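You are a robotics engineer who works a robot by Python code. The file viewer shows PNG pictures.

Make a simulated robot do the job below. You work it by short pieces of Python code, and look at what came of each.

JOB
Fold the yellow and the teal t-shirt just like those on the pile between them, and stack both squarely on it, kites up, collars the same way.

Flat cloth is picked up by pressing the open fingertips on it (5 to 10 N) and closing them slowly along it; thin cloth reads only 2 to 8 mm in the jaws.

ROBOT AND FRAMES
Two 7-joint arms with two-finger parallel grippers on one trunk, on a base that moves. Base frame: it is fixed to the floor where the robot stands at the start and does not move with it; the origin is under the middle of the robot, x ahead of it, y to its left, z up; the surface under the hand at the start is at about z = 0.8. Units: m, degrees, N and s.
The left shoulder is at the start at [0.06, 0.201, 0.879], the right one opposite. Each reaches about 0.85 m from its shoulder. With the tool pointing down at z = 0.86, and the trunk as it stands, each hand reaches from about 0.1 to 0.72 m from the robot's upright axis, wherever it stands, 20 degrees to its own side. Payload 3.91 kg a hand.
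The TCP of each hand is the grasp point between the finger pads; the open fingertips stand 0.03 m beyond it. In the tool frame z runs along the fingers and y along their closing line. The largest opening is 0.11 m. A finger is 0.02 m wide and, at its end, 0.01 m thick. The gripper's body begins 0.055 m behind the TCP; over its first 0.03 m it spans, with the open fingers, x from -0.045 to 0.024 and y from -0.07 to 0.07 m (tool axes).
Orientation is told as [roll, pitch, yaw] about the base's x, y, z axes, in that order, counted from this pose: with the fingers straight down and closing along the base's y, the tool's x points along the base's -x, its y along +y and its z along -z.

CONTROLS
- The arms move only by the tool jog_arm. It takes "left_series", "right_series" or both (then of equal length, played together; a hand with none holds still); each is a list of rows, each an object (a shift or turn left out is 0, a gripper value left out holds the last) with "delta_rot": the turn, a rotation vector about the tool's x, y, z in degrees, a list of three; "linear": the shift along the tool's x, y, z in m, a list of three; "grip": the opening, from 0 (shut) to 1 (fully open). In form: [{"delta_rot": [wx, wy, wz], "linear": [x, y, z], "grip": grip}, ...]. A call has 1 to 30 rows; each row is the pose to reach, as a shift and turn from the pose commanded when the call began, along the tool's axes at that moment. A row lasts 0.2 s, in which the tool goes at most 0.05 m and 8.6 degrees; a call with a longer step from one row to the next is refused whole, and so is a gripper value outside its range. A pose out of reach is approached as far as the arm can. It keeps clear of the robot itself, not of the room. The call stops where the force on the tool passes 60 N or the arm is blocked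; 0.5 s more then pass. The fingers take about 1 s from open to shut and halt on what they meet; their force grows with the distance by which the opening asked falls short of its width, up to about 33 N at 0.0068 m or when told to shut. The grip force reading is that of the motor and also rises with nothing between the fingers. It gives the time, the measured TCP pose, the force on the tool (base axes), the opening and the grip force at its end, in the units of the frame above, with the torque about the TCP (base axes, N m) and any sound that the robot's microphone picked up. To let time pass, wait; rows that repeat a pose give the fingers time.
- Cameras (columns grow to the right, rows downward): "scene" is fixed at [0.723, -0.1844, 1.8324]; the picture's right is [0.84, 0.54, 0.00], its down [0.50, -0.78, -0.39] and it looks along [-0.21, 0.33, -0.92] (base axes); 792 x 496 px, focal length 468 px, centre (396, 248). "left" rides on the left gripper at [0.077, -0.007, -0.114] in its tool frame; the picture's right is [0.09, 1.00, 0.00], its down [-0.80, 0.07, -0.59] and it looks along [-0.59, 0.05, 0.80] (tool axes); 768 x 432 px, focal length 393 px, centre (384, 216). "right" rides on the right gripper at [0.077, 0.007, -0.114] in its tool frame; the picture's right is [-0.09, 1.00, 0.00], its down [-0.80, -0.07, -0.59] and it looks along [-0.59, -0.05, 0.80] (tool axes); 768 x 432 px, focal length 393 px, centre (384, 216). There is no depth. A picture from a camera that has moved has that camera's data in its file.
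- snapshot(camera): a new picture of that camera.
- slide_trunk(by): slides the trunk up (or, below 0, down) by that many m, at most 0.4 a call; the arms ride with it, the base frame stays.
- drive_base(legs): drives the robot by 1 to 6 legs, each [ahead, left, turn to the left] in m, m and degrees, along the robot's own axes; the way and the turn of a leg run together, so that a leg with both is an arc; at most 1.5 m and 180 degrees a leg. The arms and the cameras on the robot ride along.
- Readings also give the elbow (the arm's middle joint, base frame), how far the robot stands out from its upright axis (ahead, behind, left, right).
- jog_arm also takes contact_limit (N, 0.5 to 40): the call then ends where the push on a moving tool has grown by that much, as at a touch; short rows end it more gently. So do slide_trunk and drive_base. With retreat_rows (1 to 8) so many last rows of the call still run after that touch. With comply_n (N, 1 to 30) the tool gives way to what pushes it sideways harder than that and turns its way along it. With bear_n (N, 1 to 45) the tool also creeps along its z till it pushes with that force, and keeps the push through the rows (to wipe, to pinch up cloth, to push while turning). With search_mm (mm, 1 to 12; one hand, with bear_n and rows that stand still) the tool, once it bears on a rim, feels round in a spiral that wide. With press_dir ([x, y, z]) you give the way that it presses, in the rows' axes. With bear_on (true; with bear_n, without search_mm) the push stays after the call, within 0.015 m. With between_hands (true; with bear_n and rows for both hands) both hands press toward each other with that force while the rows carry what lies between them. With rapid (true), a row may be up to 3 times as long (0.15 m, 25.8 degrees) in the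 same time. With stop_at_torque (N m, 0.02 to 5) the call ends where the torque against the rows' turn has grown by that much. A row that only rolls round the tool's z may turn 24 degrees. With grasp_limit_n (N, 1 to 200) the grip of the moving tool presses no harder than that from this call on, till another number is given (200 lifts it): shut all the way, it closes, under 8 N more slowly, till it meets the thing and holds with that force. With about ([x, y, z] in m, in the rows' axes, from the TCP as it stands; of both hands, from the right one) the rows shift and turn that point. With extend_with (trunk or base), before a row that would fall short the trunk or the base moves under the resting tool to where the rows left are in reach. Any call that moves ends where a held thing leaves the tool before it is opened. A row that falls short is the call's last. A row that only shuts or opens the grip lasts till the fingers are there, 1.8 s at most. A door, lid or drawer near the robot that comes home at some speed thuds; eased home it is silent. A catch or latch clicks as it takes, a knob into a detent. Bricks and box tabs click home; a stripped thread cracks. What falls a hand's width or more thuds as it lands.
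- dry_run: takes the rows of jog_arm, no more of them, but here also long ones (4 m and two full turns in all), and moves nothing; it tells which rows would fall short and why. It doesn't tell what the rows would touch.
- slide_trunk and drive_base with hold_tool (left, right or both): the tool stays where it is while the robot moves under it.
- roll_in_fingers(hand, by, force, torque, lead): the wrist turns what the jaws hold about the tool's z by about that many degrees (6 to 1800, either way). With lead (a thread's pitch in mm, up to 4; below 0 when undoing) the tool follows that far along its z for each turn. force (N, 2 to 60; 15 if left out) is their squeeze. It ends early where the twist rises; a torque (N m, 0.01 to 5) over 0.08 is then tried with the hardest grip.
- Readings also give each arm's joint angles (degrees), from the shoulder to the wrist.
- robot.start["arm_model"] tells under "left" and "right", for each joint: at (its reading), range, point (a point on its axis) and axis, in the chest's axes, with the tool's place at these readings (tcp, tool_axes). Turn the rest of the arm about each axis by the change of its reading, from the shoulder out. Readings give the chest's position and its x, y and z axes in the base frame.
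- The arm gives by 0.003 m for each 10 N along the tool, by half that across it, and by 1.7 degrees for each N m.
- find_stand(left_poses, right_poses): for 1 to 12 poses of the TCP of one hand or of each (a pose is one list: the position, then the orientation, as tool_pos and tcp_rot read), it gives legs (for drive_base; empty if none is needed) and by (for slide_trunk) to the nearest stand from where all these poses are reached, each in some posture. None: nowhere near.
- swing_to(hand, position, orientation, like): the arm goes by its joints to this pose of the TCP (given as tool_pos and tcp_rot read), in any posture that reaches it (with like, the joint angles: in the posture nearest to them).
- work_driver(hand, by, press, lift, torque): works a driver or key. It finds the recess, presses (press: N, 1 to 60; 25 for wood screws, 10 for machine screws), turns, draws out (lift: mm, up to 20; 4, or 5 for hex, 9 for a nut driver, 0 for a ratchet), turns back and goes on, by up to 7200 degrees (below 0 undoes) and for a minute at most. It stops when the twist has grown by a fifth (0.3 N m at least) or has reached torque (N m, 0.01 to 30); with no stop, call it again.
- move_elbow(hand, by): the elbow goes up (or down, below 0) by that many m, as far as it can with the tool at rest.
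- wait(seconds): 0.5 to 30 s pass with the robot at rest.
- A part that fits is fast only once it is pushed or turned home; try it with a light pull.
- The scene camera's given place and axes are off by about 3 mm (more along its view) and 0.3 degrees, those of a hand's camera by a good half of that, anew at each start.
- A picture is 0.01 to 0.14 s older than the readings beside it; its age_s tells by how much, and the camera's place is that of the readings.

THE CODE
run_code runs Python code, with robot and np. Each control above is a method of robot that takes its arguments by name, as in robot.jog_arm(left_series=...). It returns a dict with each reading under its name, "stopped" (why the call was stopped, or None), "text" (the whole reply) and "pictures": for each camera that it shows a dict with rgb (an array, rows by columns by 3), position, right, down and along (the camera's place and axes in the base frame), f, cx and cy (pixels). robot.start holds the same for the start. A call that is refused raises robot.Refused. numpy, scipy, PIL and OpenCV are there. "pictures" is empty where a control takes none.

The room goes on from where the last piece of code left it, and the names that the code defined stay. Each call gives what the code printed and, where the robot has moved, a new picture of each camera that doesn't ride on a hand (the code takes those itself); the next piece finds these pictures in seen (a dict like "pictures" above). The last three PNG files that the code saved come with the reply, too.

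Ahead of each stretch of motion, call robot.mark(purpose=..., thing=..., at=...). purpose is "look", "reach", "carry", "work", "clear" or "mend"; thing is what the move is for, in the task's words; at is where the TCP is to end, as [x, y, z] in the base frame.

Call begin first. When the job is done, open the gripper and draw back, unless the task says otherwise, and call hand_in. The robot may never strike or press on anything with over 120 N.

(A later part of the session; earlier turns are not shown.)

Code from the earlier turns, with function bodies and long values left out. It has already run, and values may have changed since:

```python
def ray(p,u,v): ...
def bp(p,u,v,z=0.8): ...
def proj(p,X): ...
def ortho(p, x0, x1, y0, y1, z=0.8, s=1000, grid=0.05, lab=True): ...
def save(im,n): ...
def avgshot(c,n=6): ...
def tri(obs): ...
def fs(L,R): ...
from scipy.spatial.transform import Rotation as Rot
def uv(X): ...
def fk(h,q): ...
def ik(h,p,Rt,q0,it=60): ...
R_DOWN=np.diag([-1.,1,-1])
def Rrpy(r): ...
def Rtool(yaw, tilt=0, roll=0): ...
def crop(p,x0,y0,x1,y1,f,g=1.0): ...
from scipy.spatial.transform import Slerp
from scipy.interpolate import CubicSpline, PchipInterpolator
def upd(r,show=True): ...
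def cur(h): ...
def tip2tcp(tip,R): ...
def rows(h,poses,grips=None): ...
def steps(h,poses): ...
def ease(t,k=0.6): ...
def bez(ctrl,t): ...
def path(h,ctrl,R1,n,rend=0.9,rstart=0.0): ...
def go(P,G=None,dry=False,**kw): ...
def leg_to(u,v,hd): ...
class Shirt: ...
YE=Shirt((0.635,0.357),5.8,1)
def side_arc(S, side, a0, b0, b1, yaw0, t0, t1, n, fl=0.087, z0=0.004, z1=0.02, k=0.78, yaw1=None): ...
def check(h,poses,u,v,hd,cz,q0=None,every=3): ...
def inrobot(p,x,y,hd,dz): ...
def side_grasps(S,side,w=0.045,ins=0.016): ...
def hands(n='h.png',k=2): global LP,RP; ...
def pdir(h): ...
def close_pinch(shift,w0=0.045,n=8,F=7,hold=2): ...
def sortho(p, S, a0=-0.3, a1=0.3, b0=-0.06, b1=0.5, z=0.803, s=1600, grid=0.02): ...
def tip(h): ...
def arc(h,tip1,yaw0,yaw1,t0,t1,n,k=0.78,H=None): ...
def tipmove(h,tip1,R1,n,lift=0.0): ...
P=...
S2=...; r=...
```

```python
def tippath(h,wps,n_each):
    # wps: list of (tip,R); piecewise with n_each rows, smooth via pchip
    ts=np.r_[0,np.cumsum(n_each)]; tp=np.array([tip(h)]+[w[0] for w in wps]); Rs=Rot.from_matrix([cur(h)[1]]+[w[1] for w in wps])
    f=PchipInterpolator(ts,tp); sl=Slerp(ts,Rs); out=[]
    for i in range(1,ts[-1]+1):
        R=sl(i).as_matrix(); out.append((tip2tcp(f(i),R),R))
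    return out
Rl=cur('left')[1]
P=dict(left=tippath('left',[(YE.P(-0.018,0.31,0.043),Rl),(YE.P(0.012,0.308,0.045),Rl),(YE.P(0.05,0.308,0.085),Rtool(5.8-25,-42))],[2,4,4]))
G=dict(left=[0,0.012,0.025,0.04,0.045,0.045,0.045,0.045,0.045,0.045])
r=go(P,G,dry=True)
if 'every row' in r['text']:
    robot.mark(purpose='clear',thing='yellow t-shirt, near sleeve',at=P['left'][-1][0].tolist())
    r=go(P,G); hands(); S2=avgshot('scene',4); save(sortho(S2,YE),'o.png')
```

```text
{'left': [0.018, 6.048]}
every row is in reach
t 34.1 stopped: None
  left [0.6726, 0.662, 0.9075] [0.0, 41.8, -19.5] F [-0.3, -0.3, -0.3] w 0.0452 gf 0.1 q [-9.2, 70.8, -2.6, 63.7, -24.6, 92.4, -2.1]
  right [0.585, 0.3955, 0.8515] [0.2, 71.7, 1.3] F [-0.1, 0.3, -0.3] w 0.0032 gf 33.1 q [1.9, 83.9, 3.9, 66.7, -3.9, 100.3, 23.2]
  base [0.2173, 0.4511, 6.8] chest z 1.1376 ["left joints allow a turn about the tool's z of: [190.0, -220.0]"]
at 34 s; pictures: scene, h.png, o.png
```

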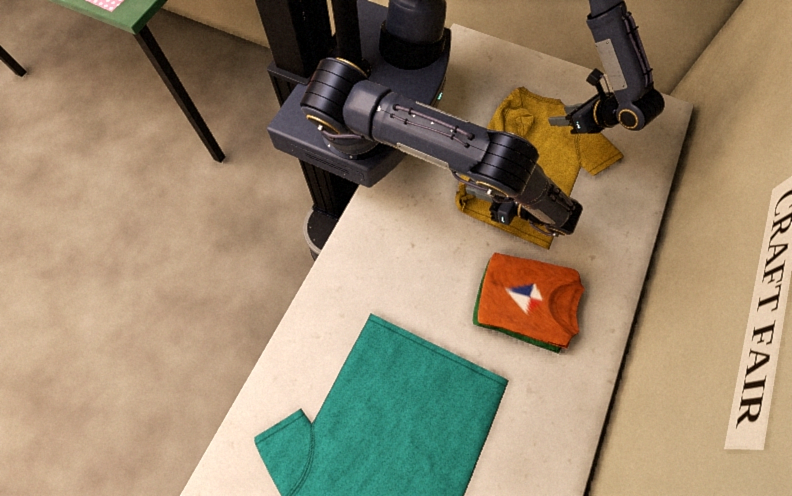

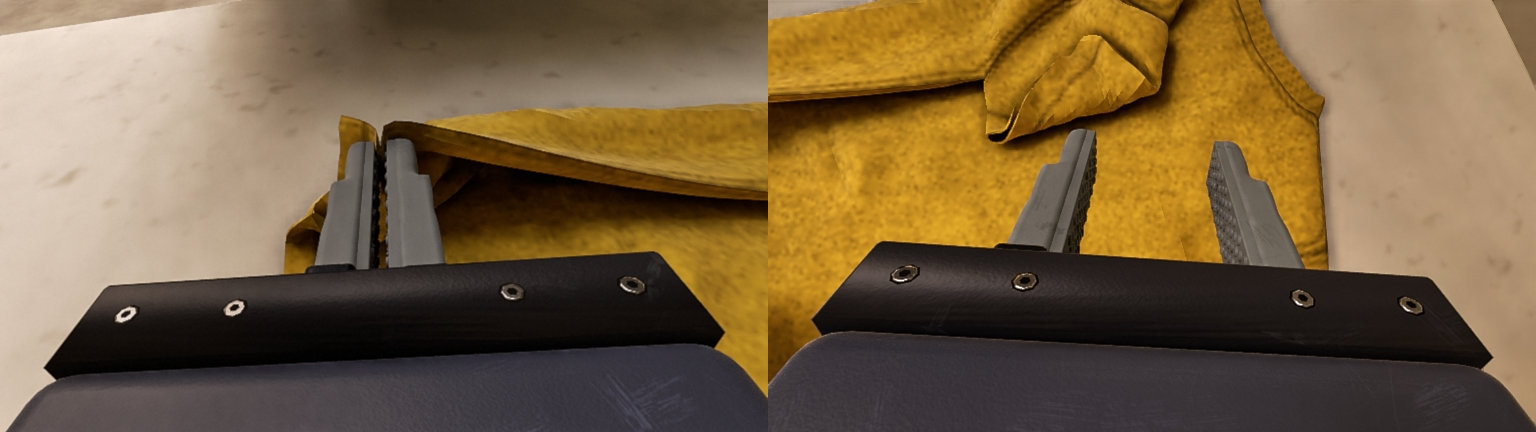

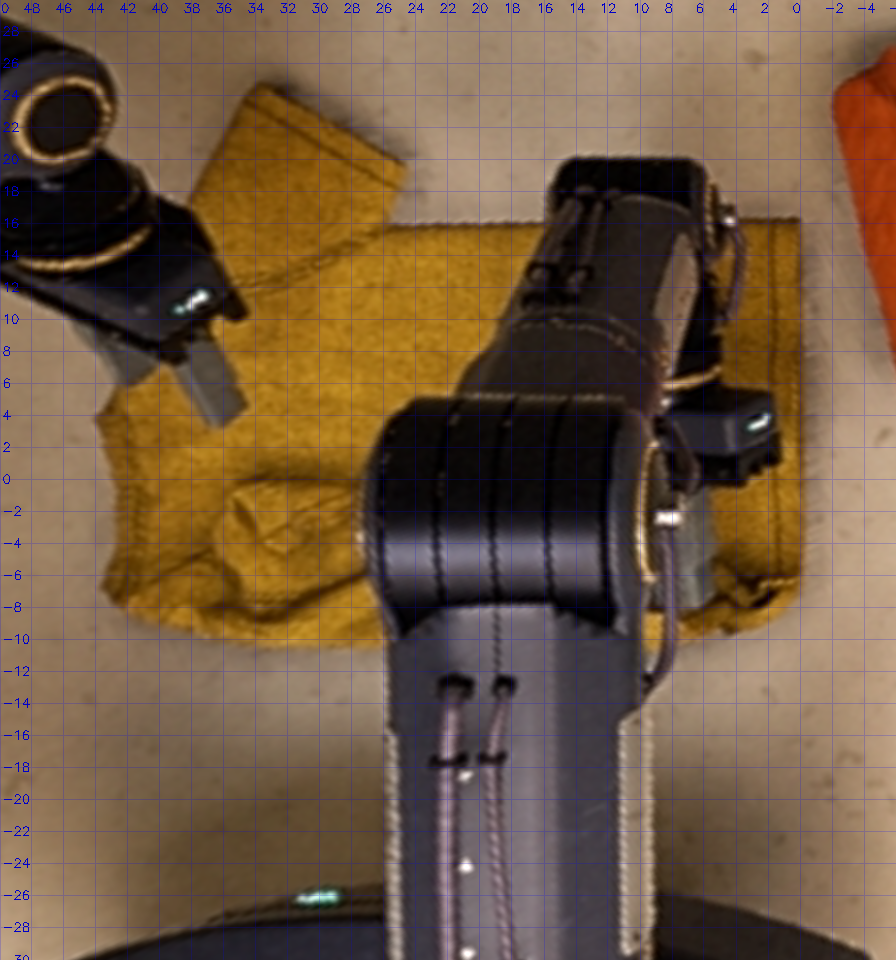

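```python
LP=avgshot('left',5);RP=avgshot('right',5);S2=avgshot('scene',10)
save(np.vstack([crop(LP,120,0,570,170,4,.8),crop(RP,260,90,710,280,4,.7)]),'z1.png')
save(np.hstack([sortho(S2,YE,-0.14,0.08,0.24,0.46,z=0.812,s=3600),sortho(S2,YE,-0.14,0.08,-0.03,0.19,z=0.812,s=3600)]),'o.png')
```

```text
at 34 s; pictures: z1.png, o.png
```

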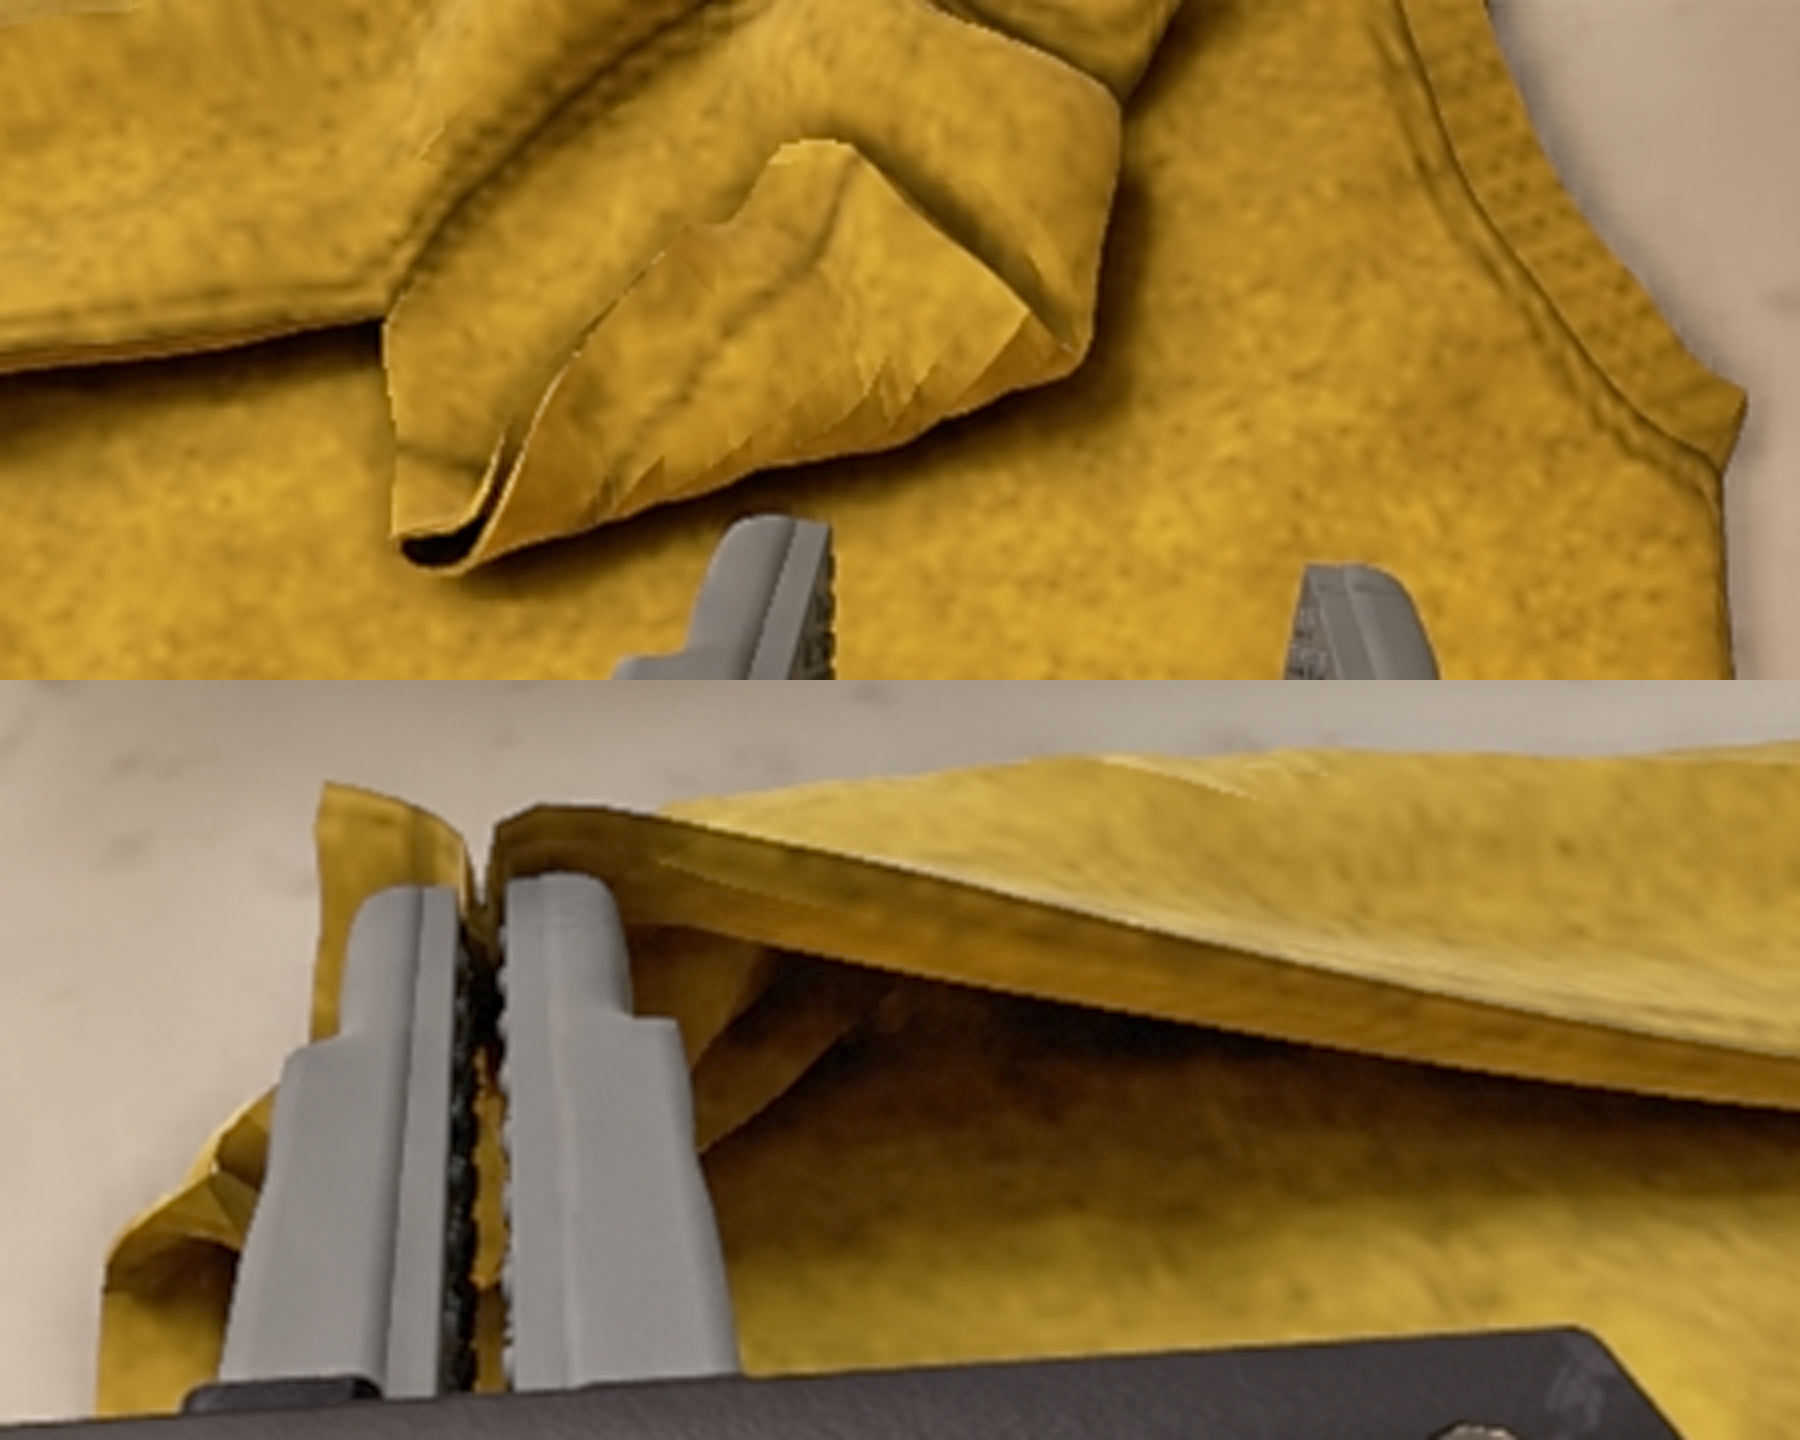

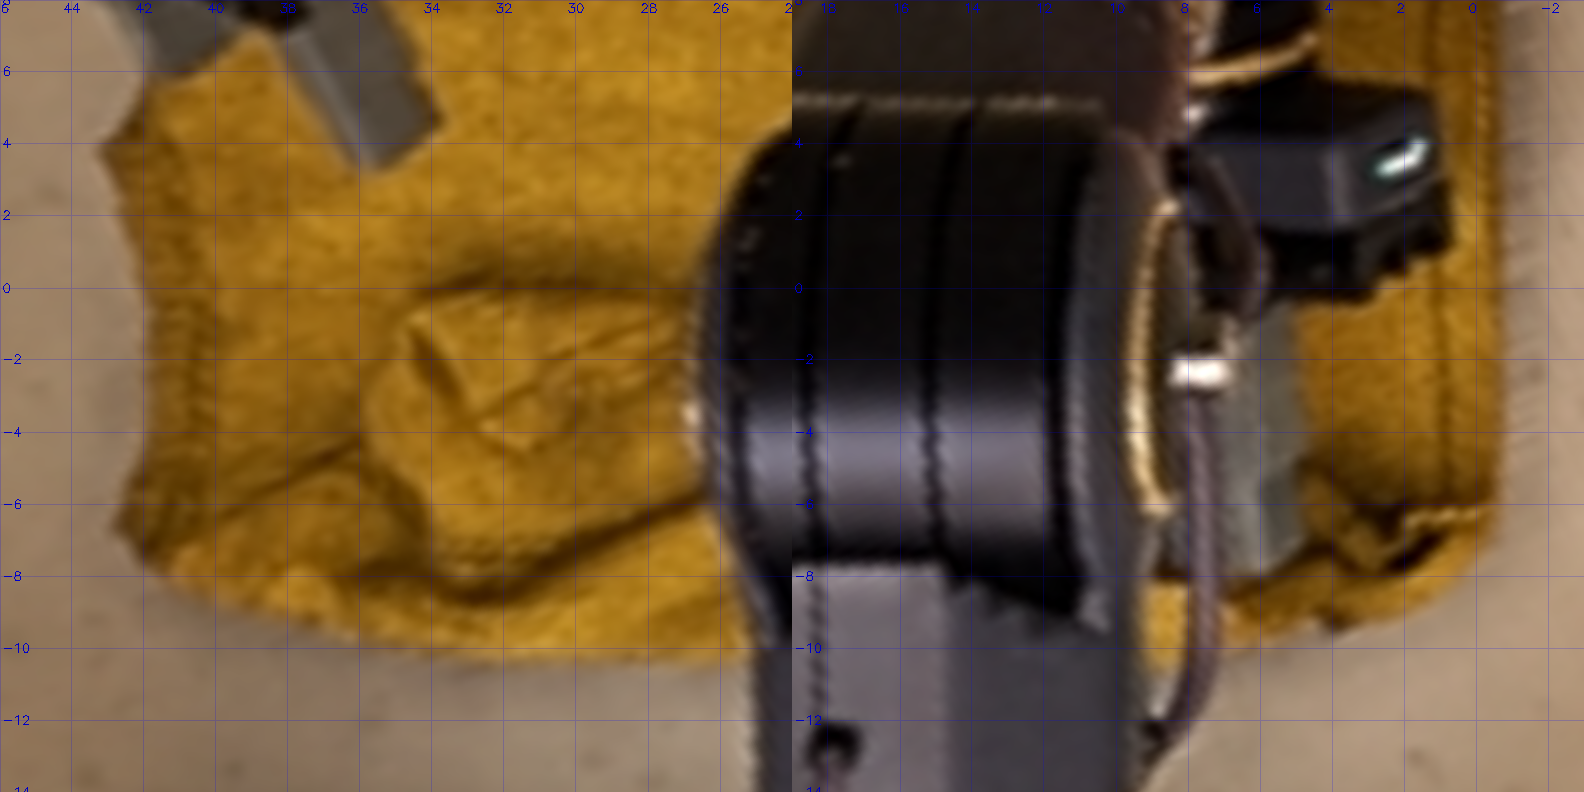

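```python
def tri_s(S,ab,zo,p,u,v,Sc):
    q=proj(Sc,S.P(ab[0],ab[1],zo-0.8)); Sc2=dict(Sc); Sc2['position']=Sc['position']+np.array([-0.004,-0.002,0])
    X,res=tri([(Sc2,*q),(p,u,v)]); return S.ab(X),round(X[2],3),res
print(tri_s(YE,(-0.044,0.315),0.812,LP,323.75,36.25,S2))
print(tri_s(YE,(-0.008,0.347),0.812,LP,391,89,S2))
print(tri_s(YE,(-0.043,0.358),0.812,LP,400,26,S2))
print(tri_s(YE,(0.038,0.432),0.812,LP,556.5,100,S2))
for z in (0.81,0.82): print(z,'armpit',YE.ab(bp(LP,216,80,z)),'lowcorner',YE.ab(bp(LP,219,135,z)),'seam',YE.ab(bp(LP,0,97,z)))
```

```text
(array([-0.048,  0.311]), np.float64(0.815), [array([-0.,  0.]), array([-0. ,  0.1])])
(array([-0.008,  0.34 ]), np.float64(0.814), [array([0.9, 1.6]), array([ 0.9, -8.2])])
(array([-0.046,  0.362]), np.float64(0.803), [array([0.2, 0.7]), array([ 0.9, -3.1])])
(array([0.035, 0.442]), np.float64(0.799), [array([0.1, 0.4]), array([ 0.5, -1.6])])
0.81 armpit [-0.047  0.241] lowcorner [-0.014  0.231] seam [-0.079  0.122]
0.82 armpit [-0.041  0.243] lowcorner [-0.01   0.233] seam [-0.072  0.129]
at 34 s; pictures: none, as the robot has not moved
```

```python
Rs=Rtool(5.8+8,-42); Rr=cur('right')[1]
P=dict(left=tippath('left',[(YE.P(-0.05,0.303,0.05),Rs),(YE.P(-0.068,0.300,0.024),Rs),(YE.P(-0.052,0.303,0.017),Rs),(YE.P(-0.01,0.311,0.016),Rs)],[5,2,2,4]),
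       right=tippath('right',[(YE.P(-0.06,0.042,0.038),Rr),(YE.P(-0.035,0.04,0.04),Rr),(YE.P(0.02,0.04,0.09),Rtool(5.8,-40))],[2,4,7]))
G=dict(left=[0.03,0.016]+[0.016]*11,right=[0,0.012,0.025,0.04]+[0.045]*9)
r=go(P,G,dry=True)
if 'every row' in r['text']:
    robot.mark(purpose='mend',thing='yellow t-shirt, smooth the near sleeve',at=P['left'][-1][0].tolist())
    r=go(P,G); hands(); S2=avgshot('scene',4); save(sortho(S2,YE),'o.png')
```

```text
{'left': [0.026, 6.66], 'right': [0.014, 4.576]}
every row is in reach
t 37.1 stopped: None
  left [0.6133, 0.6708, 0.8386] [0.3, 42.1, 14.1] F [-0.8, -0.2, -0.2] w 0.0163 gf 0.0 q [1.3, 69.9, -4.7, 75.6, -9.3, 76.1, 15.8]
  right [0.6701, 0.4007, 0.9128] [0.0, 40.2, 5.7] F [0.0, 0.3, -0.3] w 0.0454 gf 0.1 q [-5.0, 66.0, 4.1, 72.1, -12.7, 85.3, 22.8]
  base [0.2173, 0.4511, 6.8] chest z 1.1364 ["left joints allow a turn about the tool's z of: [220.0, -200.0]", "right joints allow a turn about the tool's z of: [190.0, -220.0]"]
at 37 s; pictures: scene, h.png, o.png
```

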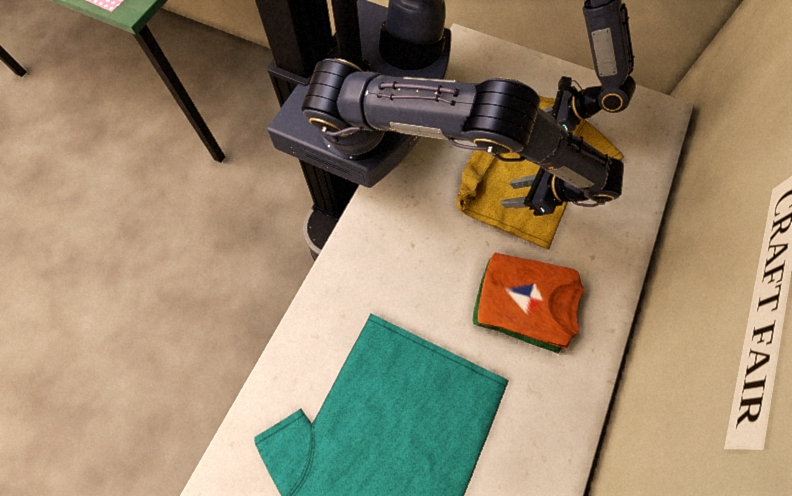

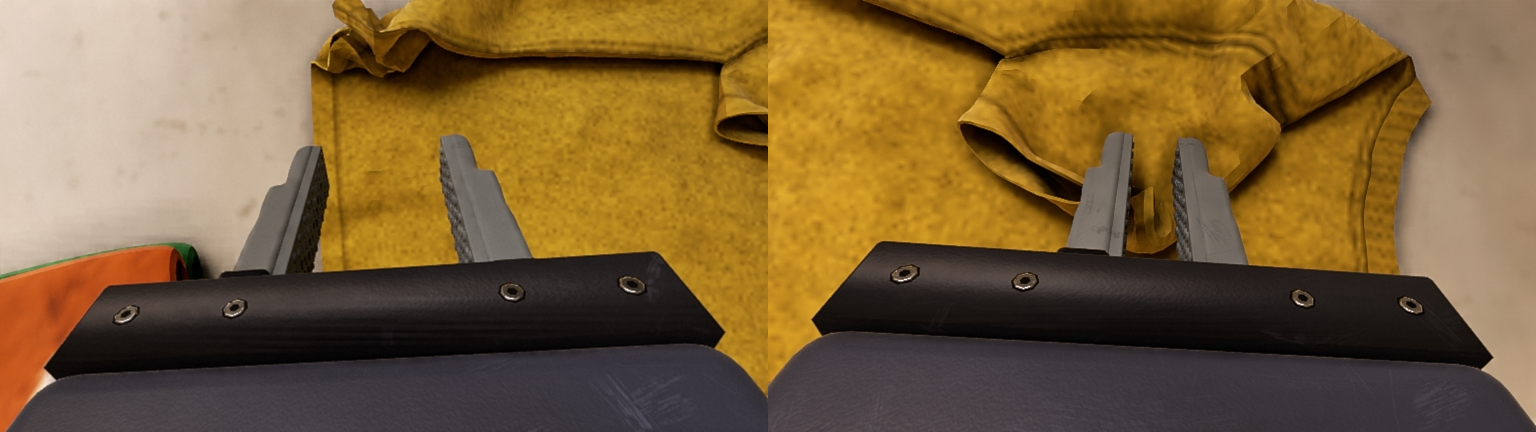

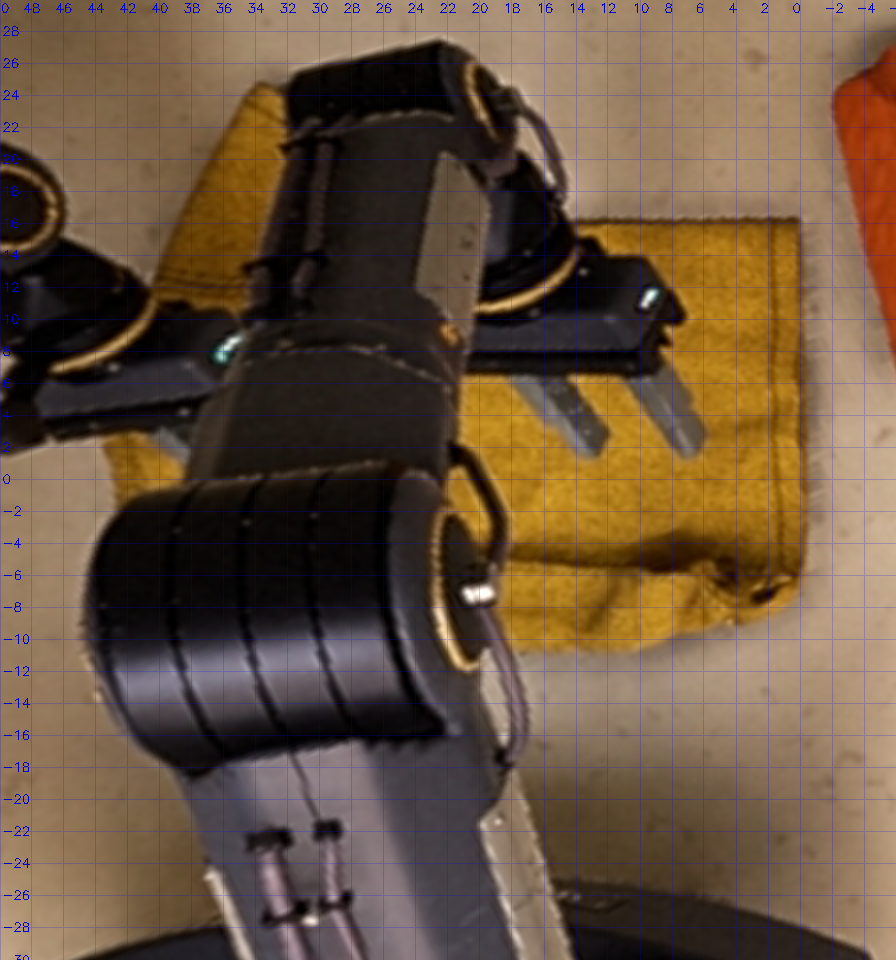

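```python
P=dict(left=tippath('left',[(YE.P(0.025,0.318,0.014),Rs),(YE.P(0.06,0.327,0.014),Rs),(YE.P(0.10,0.325,0.07),Rtool(5.8+8,-30))],[3,3,4]),
       right=tipmove('right',YE.P(-0.065,0.025,0.062),Rtool(5.8,-15),10))
G=dict(left=[0.016]*7+[0.028]*3,right=[0.045]*10)
r=go(P,G,dry=True)
if 'every row' in r['text']:
    robot.mark(purpose='mend',thing='yellow t-shirt, near sleeve and hem corner',at=P['right'][-1][0].tolist())
    RP0=RP
    r=go(P,G); hands(k=3); S2=avgshot('scene',4); save(sortho(S2,YE),'o.png')
```

```text
{'left': [0.023, 3.0], 'right': [0.013, 3.207]}
every row is in reach
t 39.9 stopped: None
  left [0.7165, 0.6941, 0.896] [0.1, 30.2, 14.0] F [-0.2, 0.1, 0.0] w 0.0282 gf 0.0 q [-0.9, 68.3, -5.1, 58.3, -10.4, 83.6, 14.2]
  right [0.5754, 0.3764, 0.8909] [-0.1, 14.8, 5.5] F [0.4, 0.5, -0.2] w 0.0454 gf 0.0 q [-12.3, 48.0, -2.1, 115.0, -23.7, 38.1, 36.0]
  base [0.2173, 0.4511, 6.8] chest z 1.1364 ["left joints allow a turn about the tool's z of: [210.0, -180.0]", "right joints allow a turn about the tool's z of: [210.0, -240.0]"]
at 40 s; pictures: scene, h.png, o.png
```

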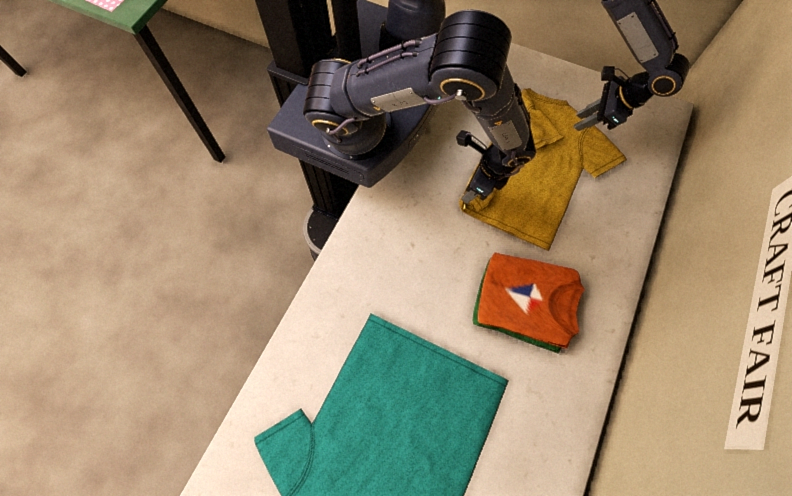

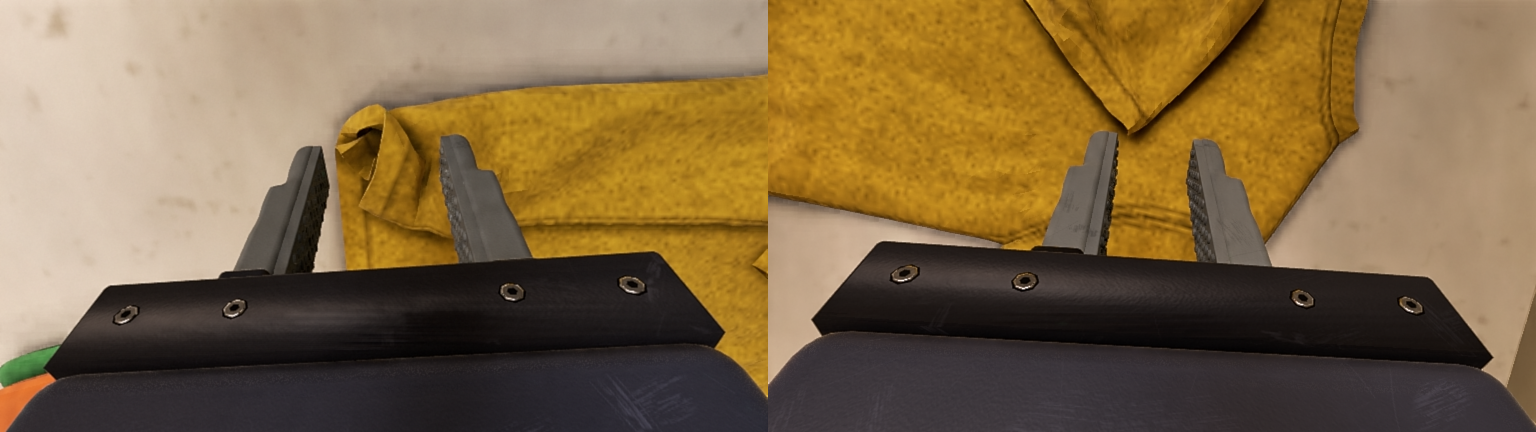

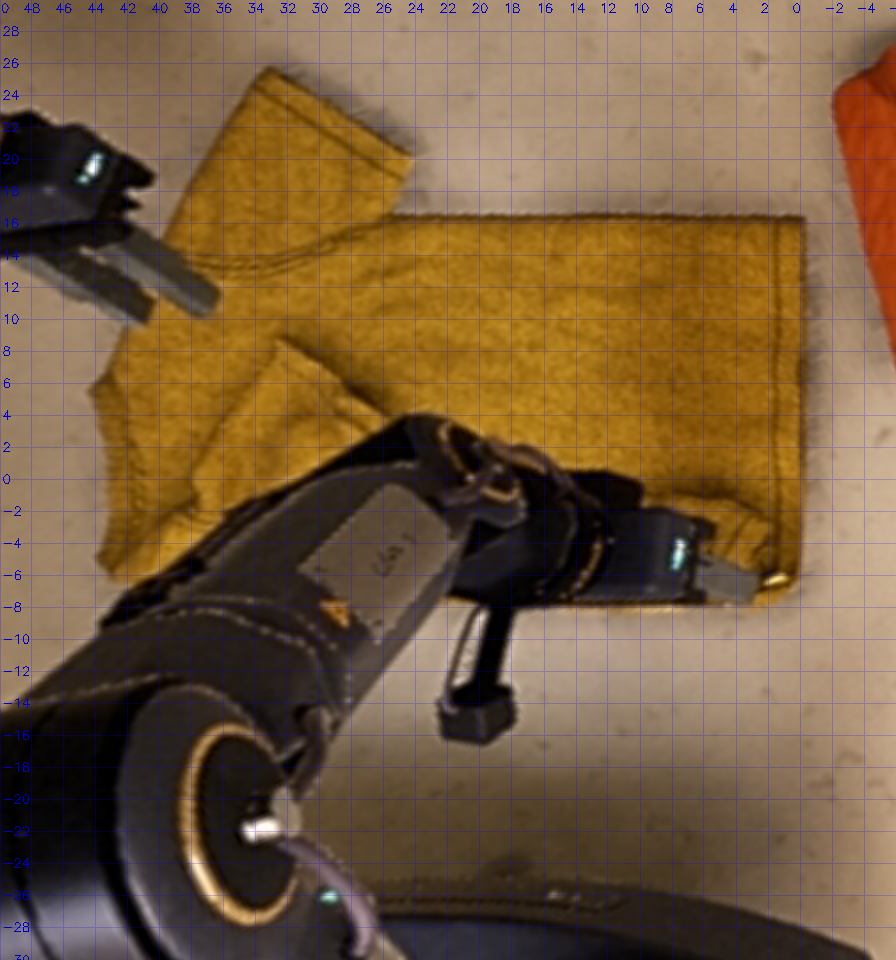

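```python
RP=avgshot('right',5);S2=avgshot('scene',8)
save(crop(RP,290,60,540,280,5,.8),'z1.png')
save(np.hstack([sortho(S2,YE,-0.12,0.06,-0.04,0.2,z=0.808,s=3600),sortho(RP,YE,-0.12,0.06,-0.04,0.2,z=0.808,s=3600)]),'o.png')
```

```text
at 40 s; pictures: z1.png, o.png
```

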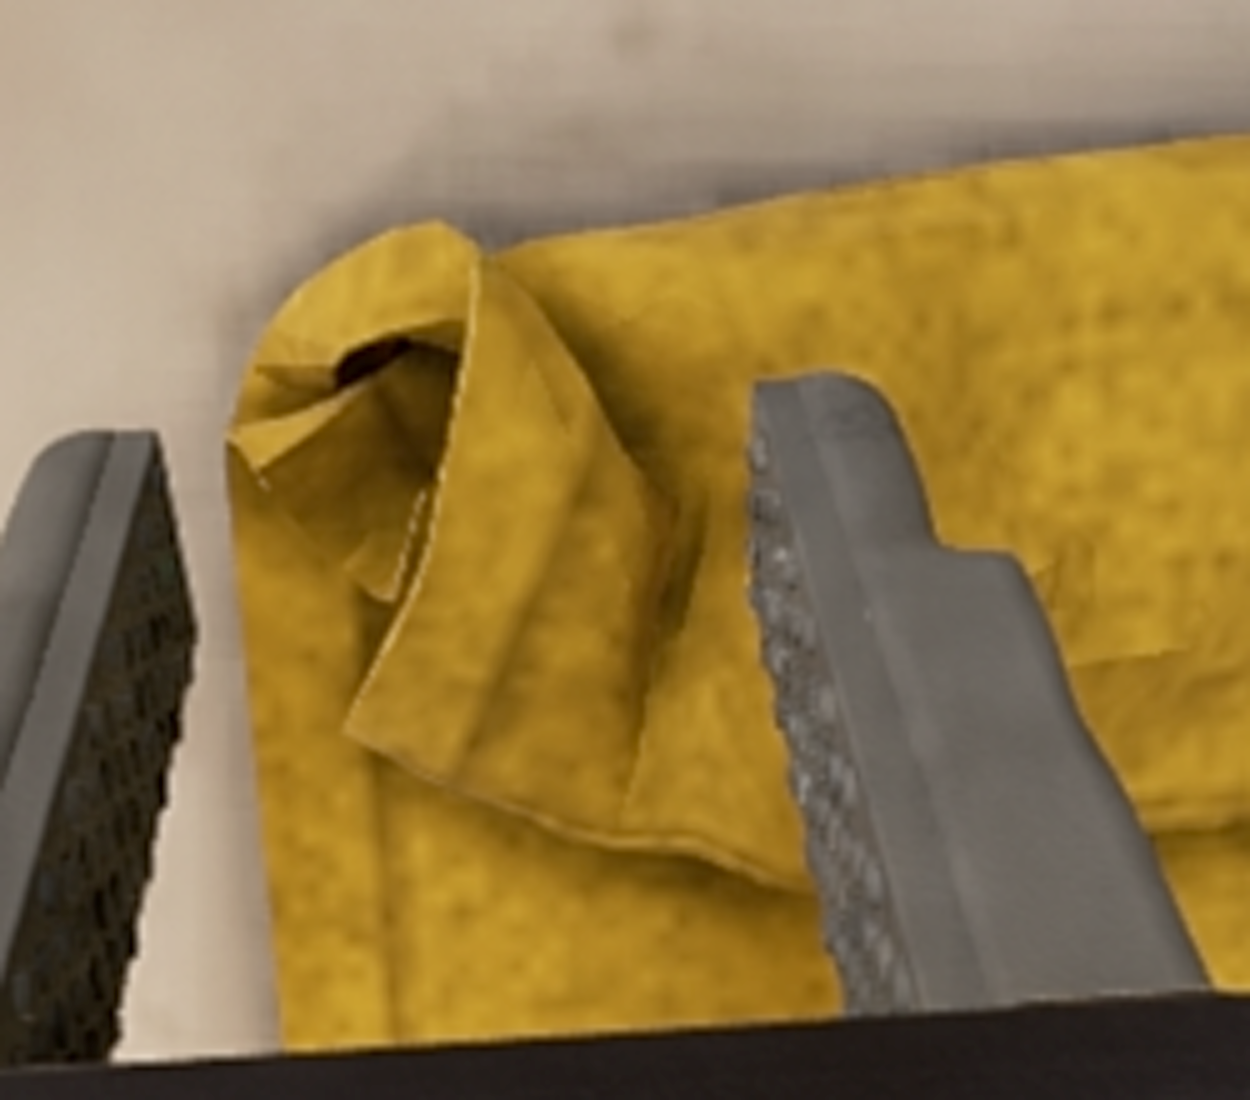

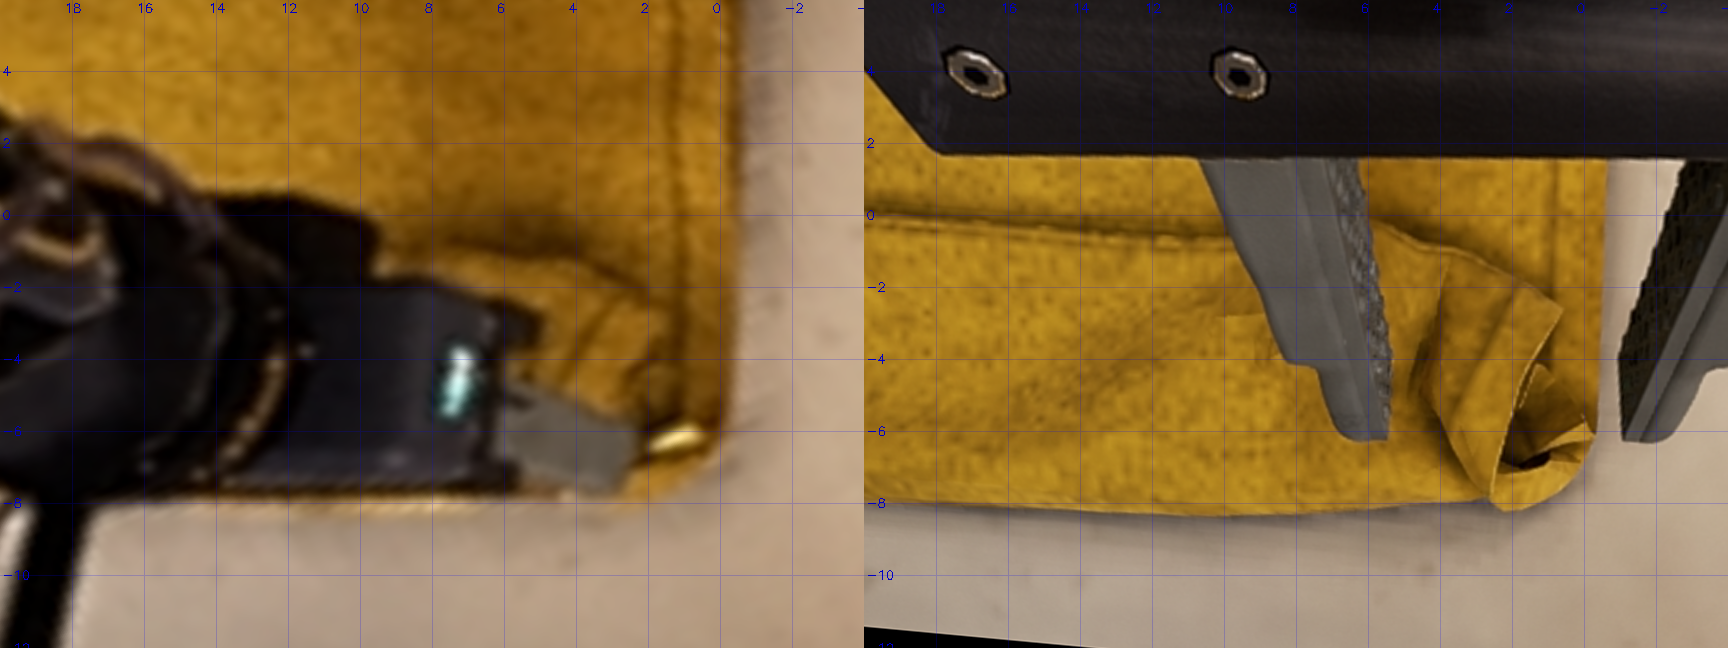

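```python
def Rlean(hd,lean,yaw):
    # hand of world yaw `yaw`, leaned so that the fingers point `lean` deg toward heading hd
    return (Rot.from_euler('z',hd,degrees=True)*Rot.from_euler('y',-lean,degrees=True)*Rot.from_euler('z',yaw-hd,degrees=True)).as_matrix()@R_DOWN
W2=0.026
bis=np.array([0.963,0.271])
sl_c=np.array([0.253,0.332])-bis*(0.010+W2/2)
hm_c=np.array([0.159-0.007-W2/2,0.010])
Rs=Rtool(5.8,-30)
P=dict(right=tippath('right',[(YE.P(-0.056,0.028,0.03),Rs),(YE.P(-0.046,0.024,0.013),Rs),(YE.P(-0.018,0.008,0.012),Rs),(YE.P(0.0,0.004,0.035),Rtool(10,-25)),
                               (YE.P(0.09,0.008,0.06),Rtool(62,-5)),(YE.P(*hm_c,0.028),Rtool(95.8))],[3,2,3,2,8,6]))
n=len(P['right'])
P['left']=tipmove('left',YE.P(*sl_c,0.028),Rtool(-68.5),n,lift=0.02)
G=dict(right=[0.03,0.012]+[0.012]*8+[W2]*(n-10),left=[None]*n)
r=go(P,G,dry=True)
if 'every row' in r['text']:
    robot.mark(purpose='reach',thing='yellow t-shirt, far cuff and hem corner',at=P['left'][-1][0].tolist())
    r=go(P,G); hands(k=3); S2=avgshot('scene',4); save(sortho(S2,YE),'o.png')
    save(np.hstack([sortho(LP,YE,0.16,0.30,0.26,0.40,z=0.803,s=4500,grid=0.01),sortho(RP,YE,0.07,0.21,-0.05,0.09,z=0.803,s=4500,grid=0.01)]),'o2.png')
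```

```text
{'right': [0.016, 6.933], 'left': [0.007, 4.646]}
every row is in reach
t 45.1 stopped: None
  left [0.8321, 0.704, 0.8584] [0.0, -0.1, -68.7] F [-0.1, -0.1, 0.0] w 0.0282 gf 0.1 q [3.5, 72.3, 7.6, 52.9, -32.4, 58.7, -58.8]
  right [0.772, 0.381, 0.8572] [0.1, -0.1, 95.9] F [0.1, 0.2, -0.2] w 0.0264 gf 0.1 q [5.7, 62.7, 15.8, 82.4, -48.7, 48.1, -50.0]
  base [0.2173, 0.4511, 6.8] chest z 1.1366 ["left joints allow a turn about the tool's z of: [120.0, -260.0]", "right joints allow a turn about the tool's z of: [290.0, -130.0]"]
at 45 s; pictures: scene, h.png, o.png, o2.png
```

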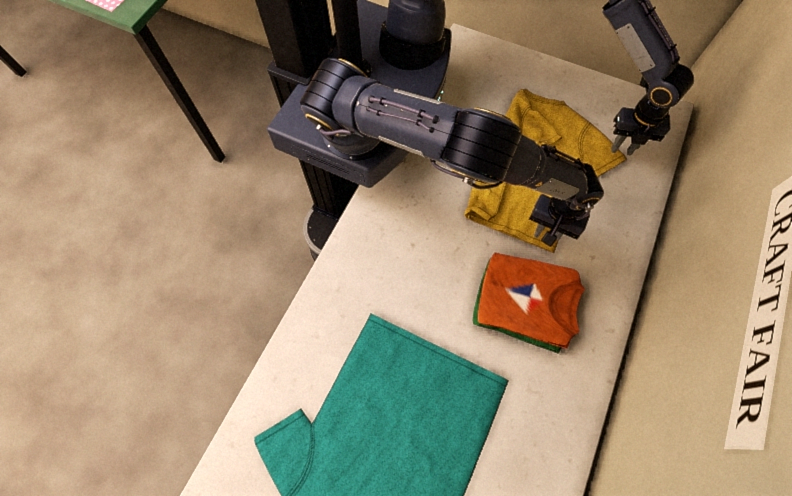

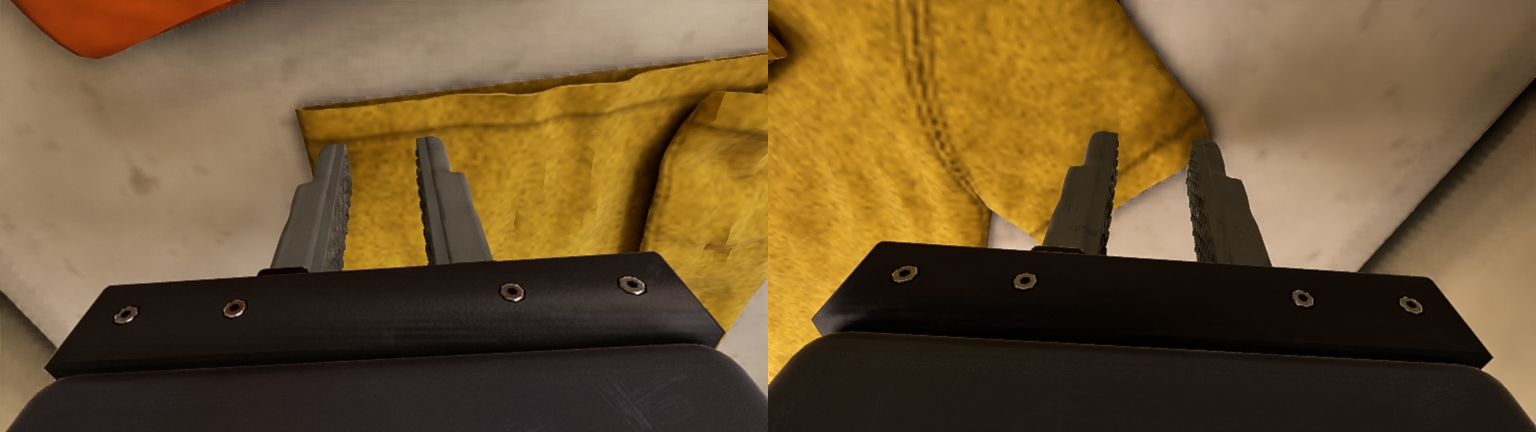

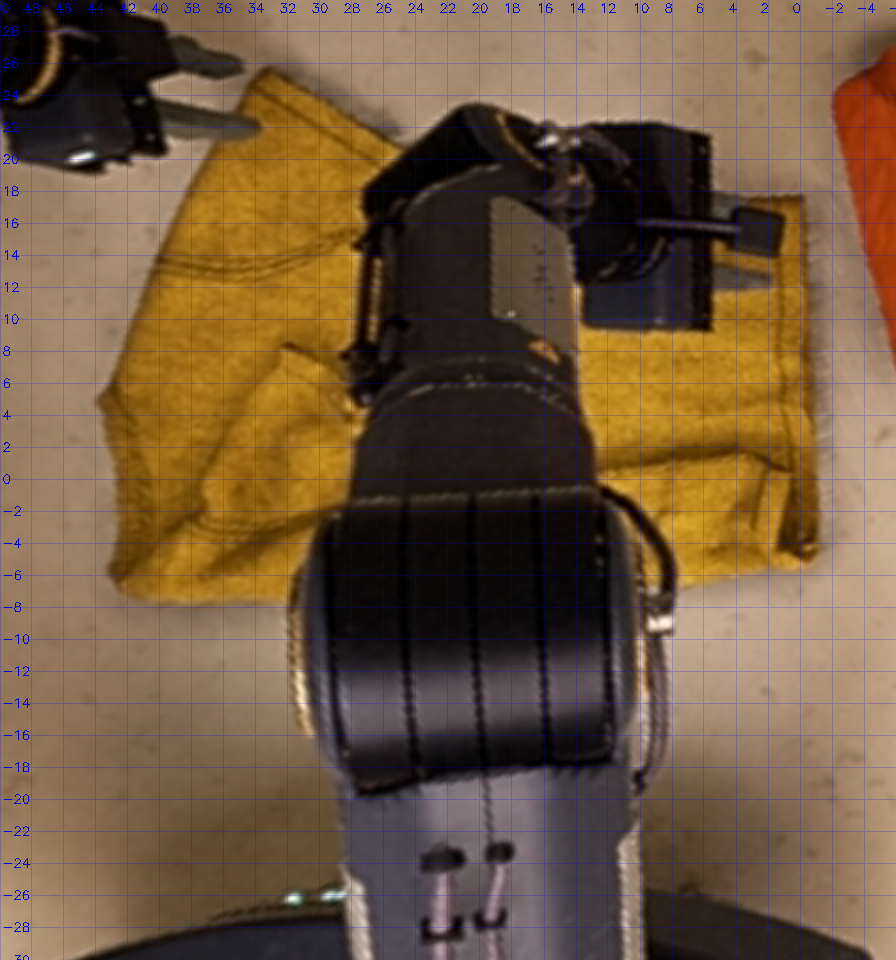

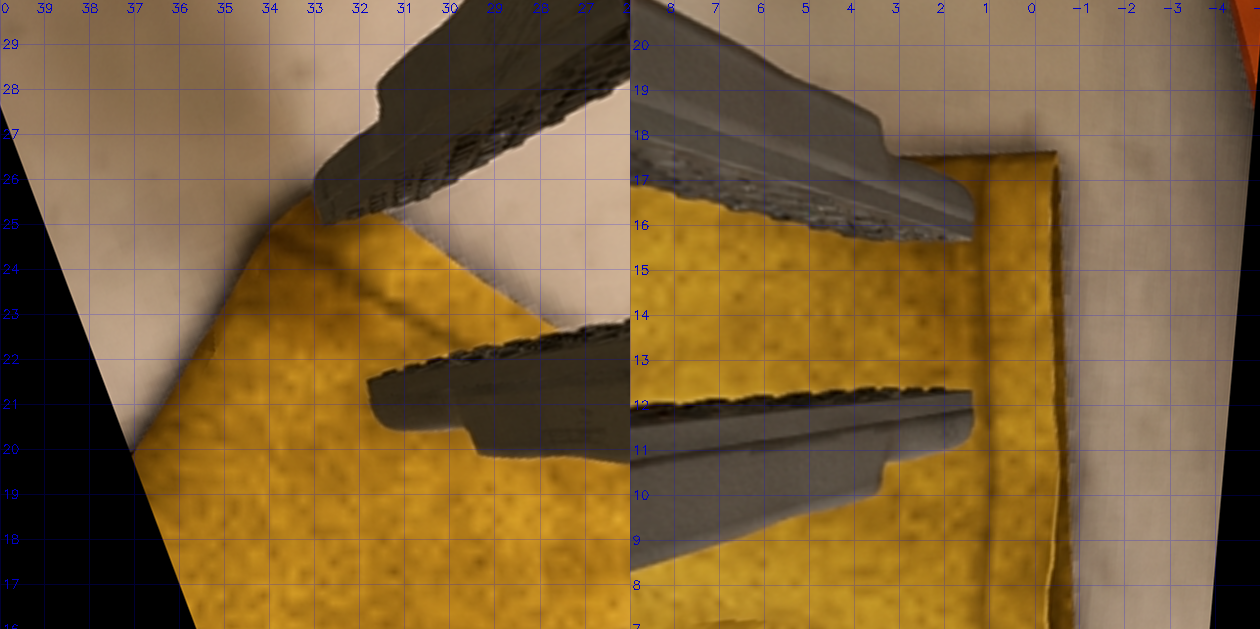

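```python
def pinch(targets,shift,w0,F=7,zt=0.014,nm=3,nw=5,nc=5,dirv=None):
    # targets: hand -> xy of fingertip centre ; shift: hand -> world shift while closing
    P={};G={}
    for h in targets:
        p,R=cur(h); t=np.array([targets[h][0],targets[h][1],0.8+(zt[h] if isinstance(zt,dict) else zt)]); p1=tip2tcp(t,R)
        w=w0[h] if isinstance(w0,dict) else w0
        ps=[p+(p1-p)*ease((i+1)/nm) for i in range(nm)]+[p1]*nw+[p1+np.asarray(shift[h])*(i+1)/nc for i in range(nc)]
        ps+=[ps[-1]]*2
        P[h]=[(q,R) for q in ps]; G[h]=[None]*(nm+nw)+[max(0,w*(1-(i+1)/nc)) for i in range(nc)]+[0,0]
    return go(P,G,bear_n=F,press_dir=pdir(list(targets)[0]))
bw=bis[0]*YE.a+bis[1]*YE.b
r=pinch(dict(left=YE.P(0.235,0.320),right=YE.P(0.156,0.008)),dict(left=-bw*0.011,right=-YE.a*0.010),dict(left=0.028,right=0.026),zt=0.018)
hands(k=3); S2=avgshot('scene',4); save(sortho(S2,YE),'o.png')
```

```text
t 48.4 stopped: None
  left [0.828, 0.6956, 0.8326] [0.3, -0.2, -68.5] F [1.5, 0.7, 7.4] w 0.0022 gf 33.1 q [3.4, 74.7, 6.8, 53.5, -32.8, 55.5, -57.4]
  right [0.7808, 0.3804, 0.8326] [-0.1, 0.1, 96.2] F [2.1, 0.9, 6.2] w 0.0 gf 25.6 q [6.0, 66.6, 14.7, 79.0, -49.3, 46.9, -51.1]
  base [0.2173, 0.4511, 6.8] chest z 1.1366 ["left joints allow a turn about the tool's z of: [120.0, -260.0]", "right joints allow a turn about the tool's z of: [290.0, -130.0]"]
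at 49 s; pictures: scene, h.png, o.png
```

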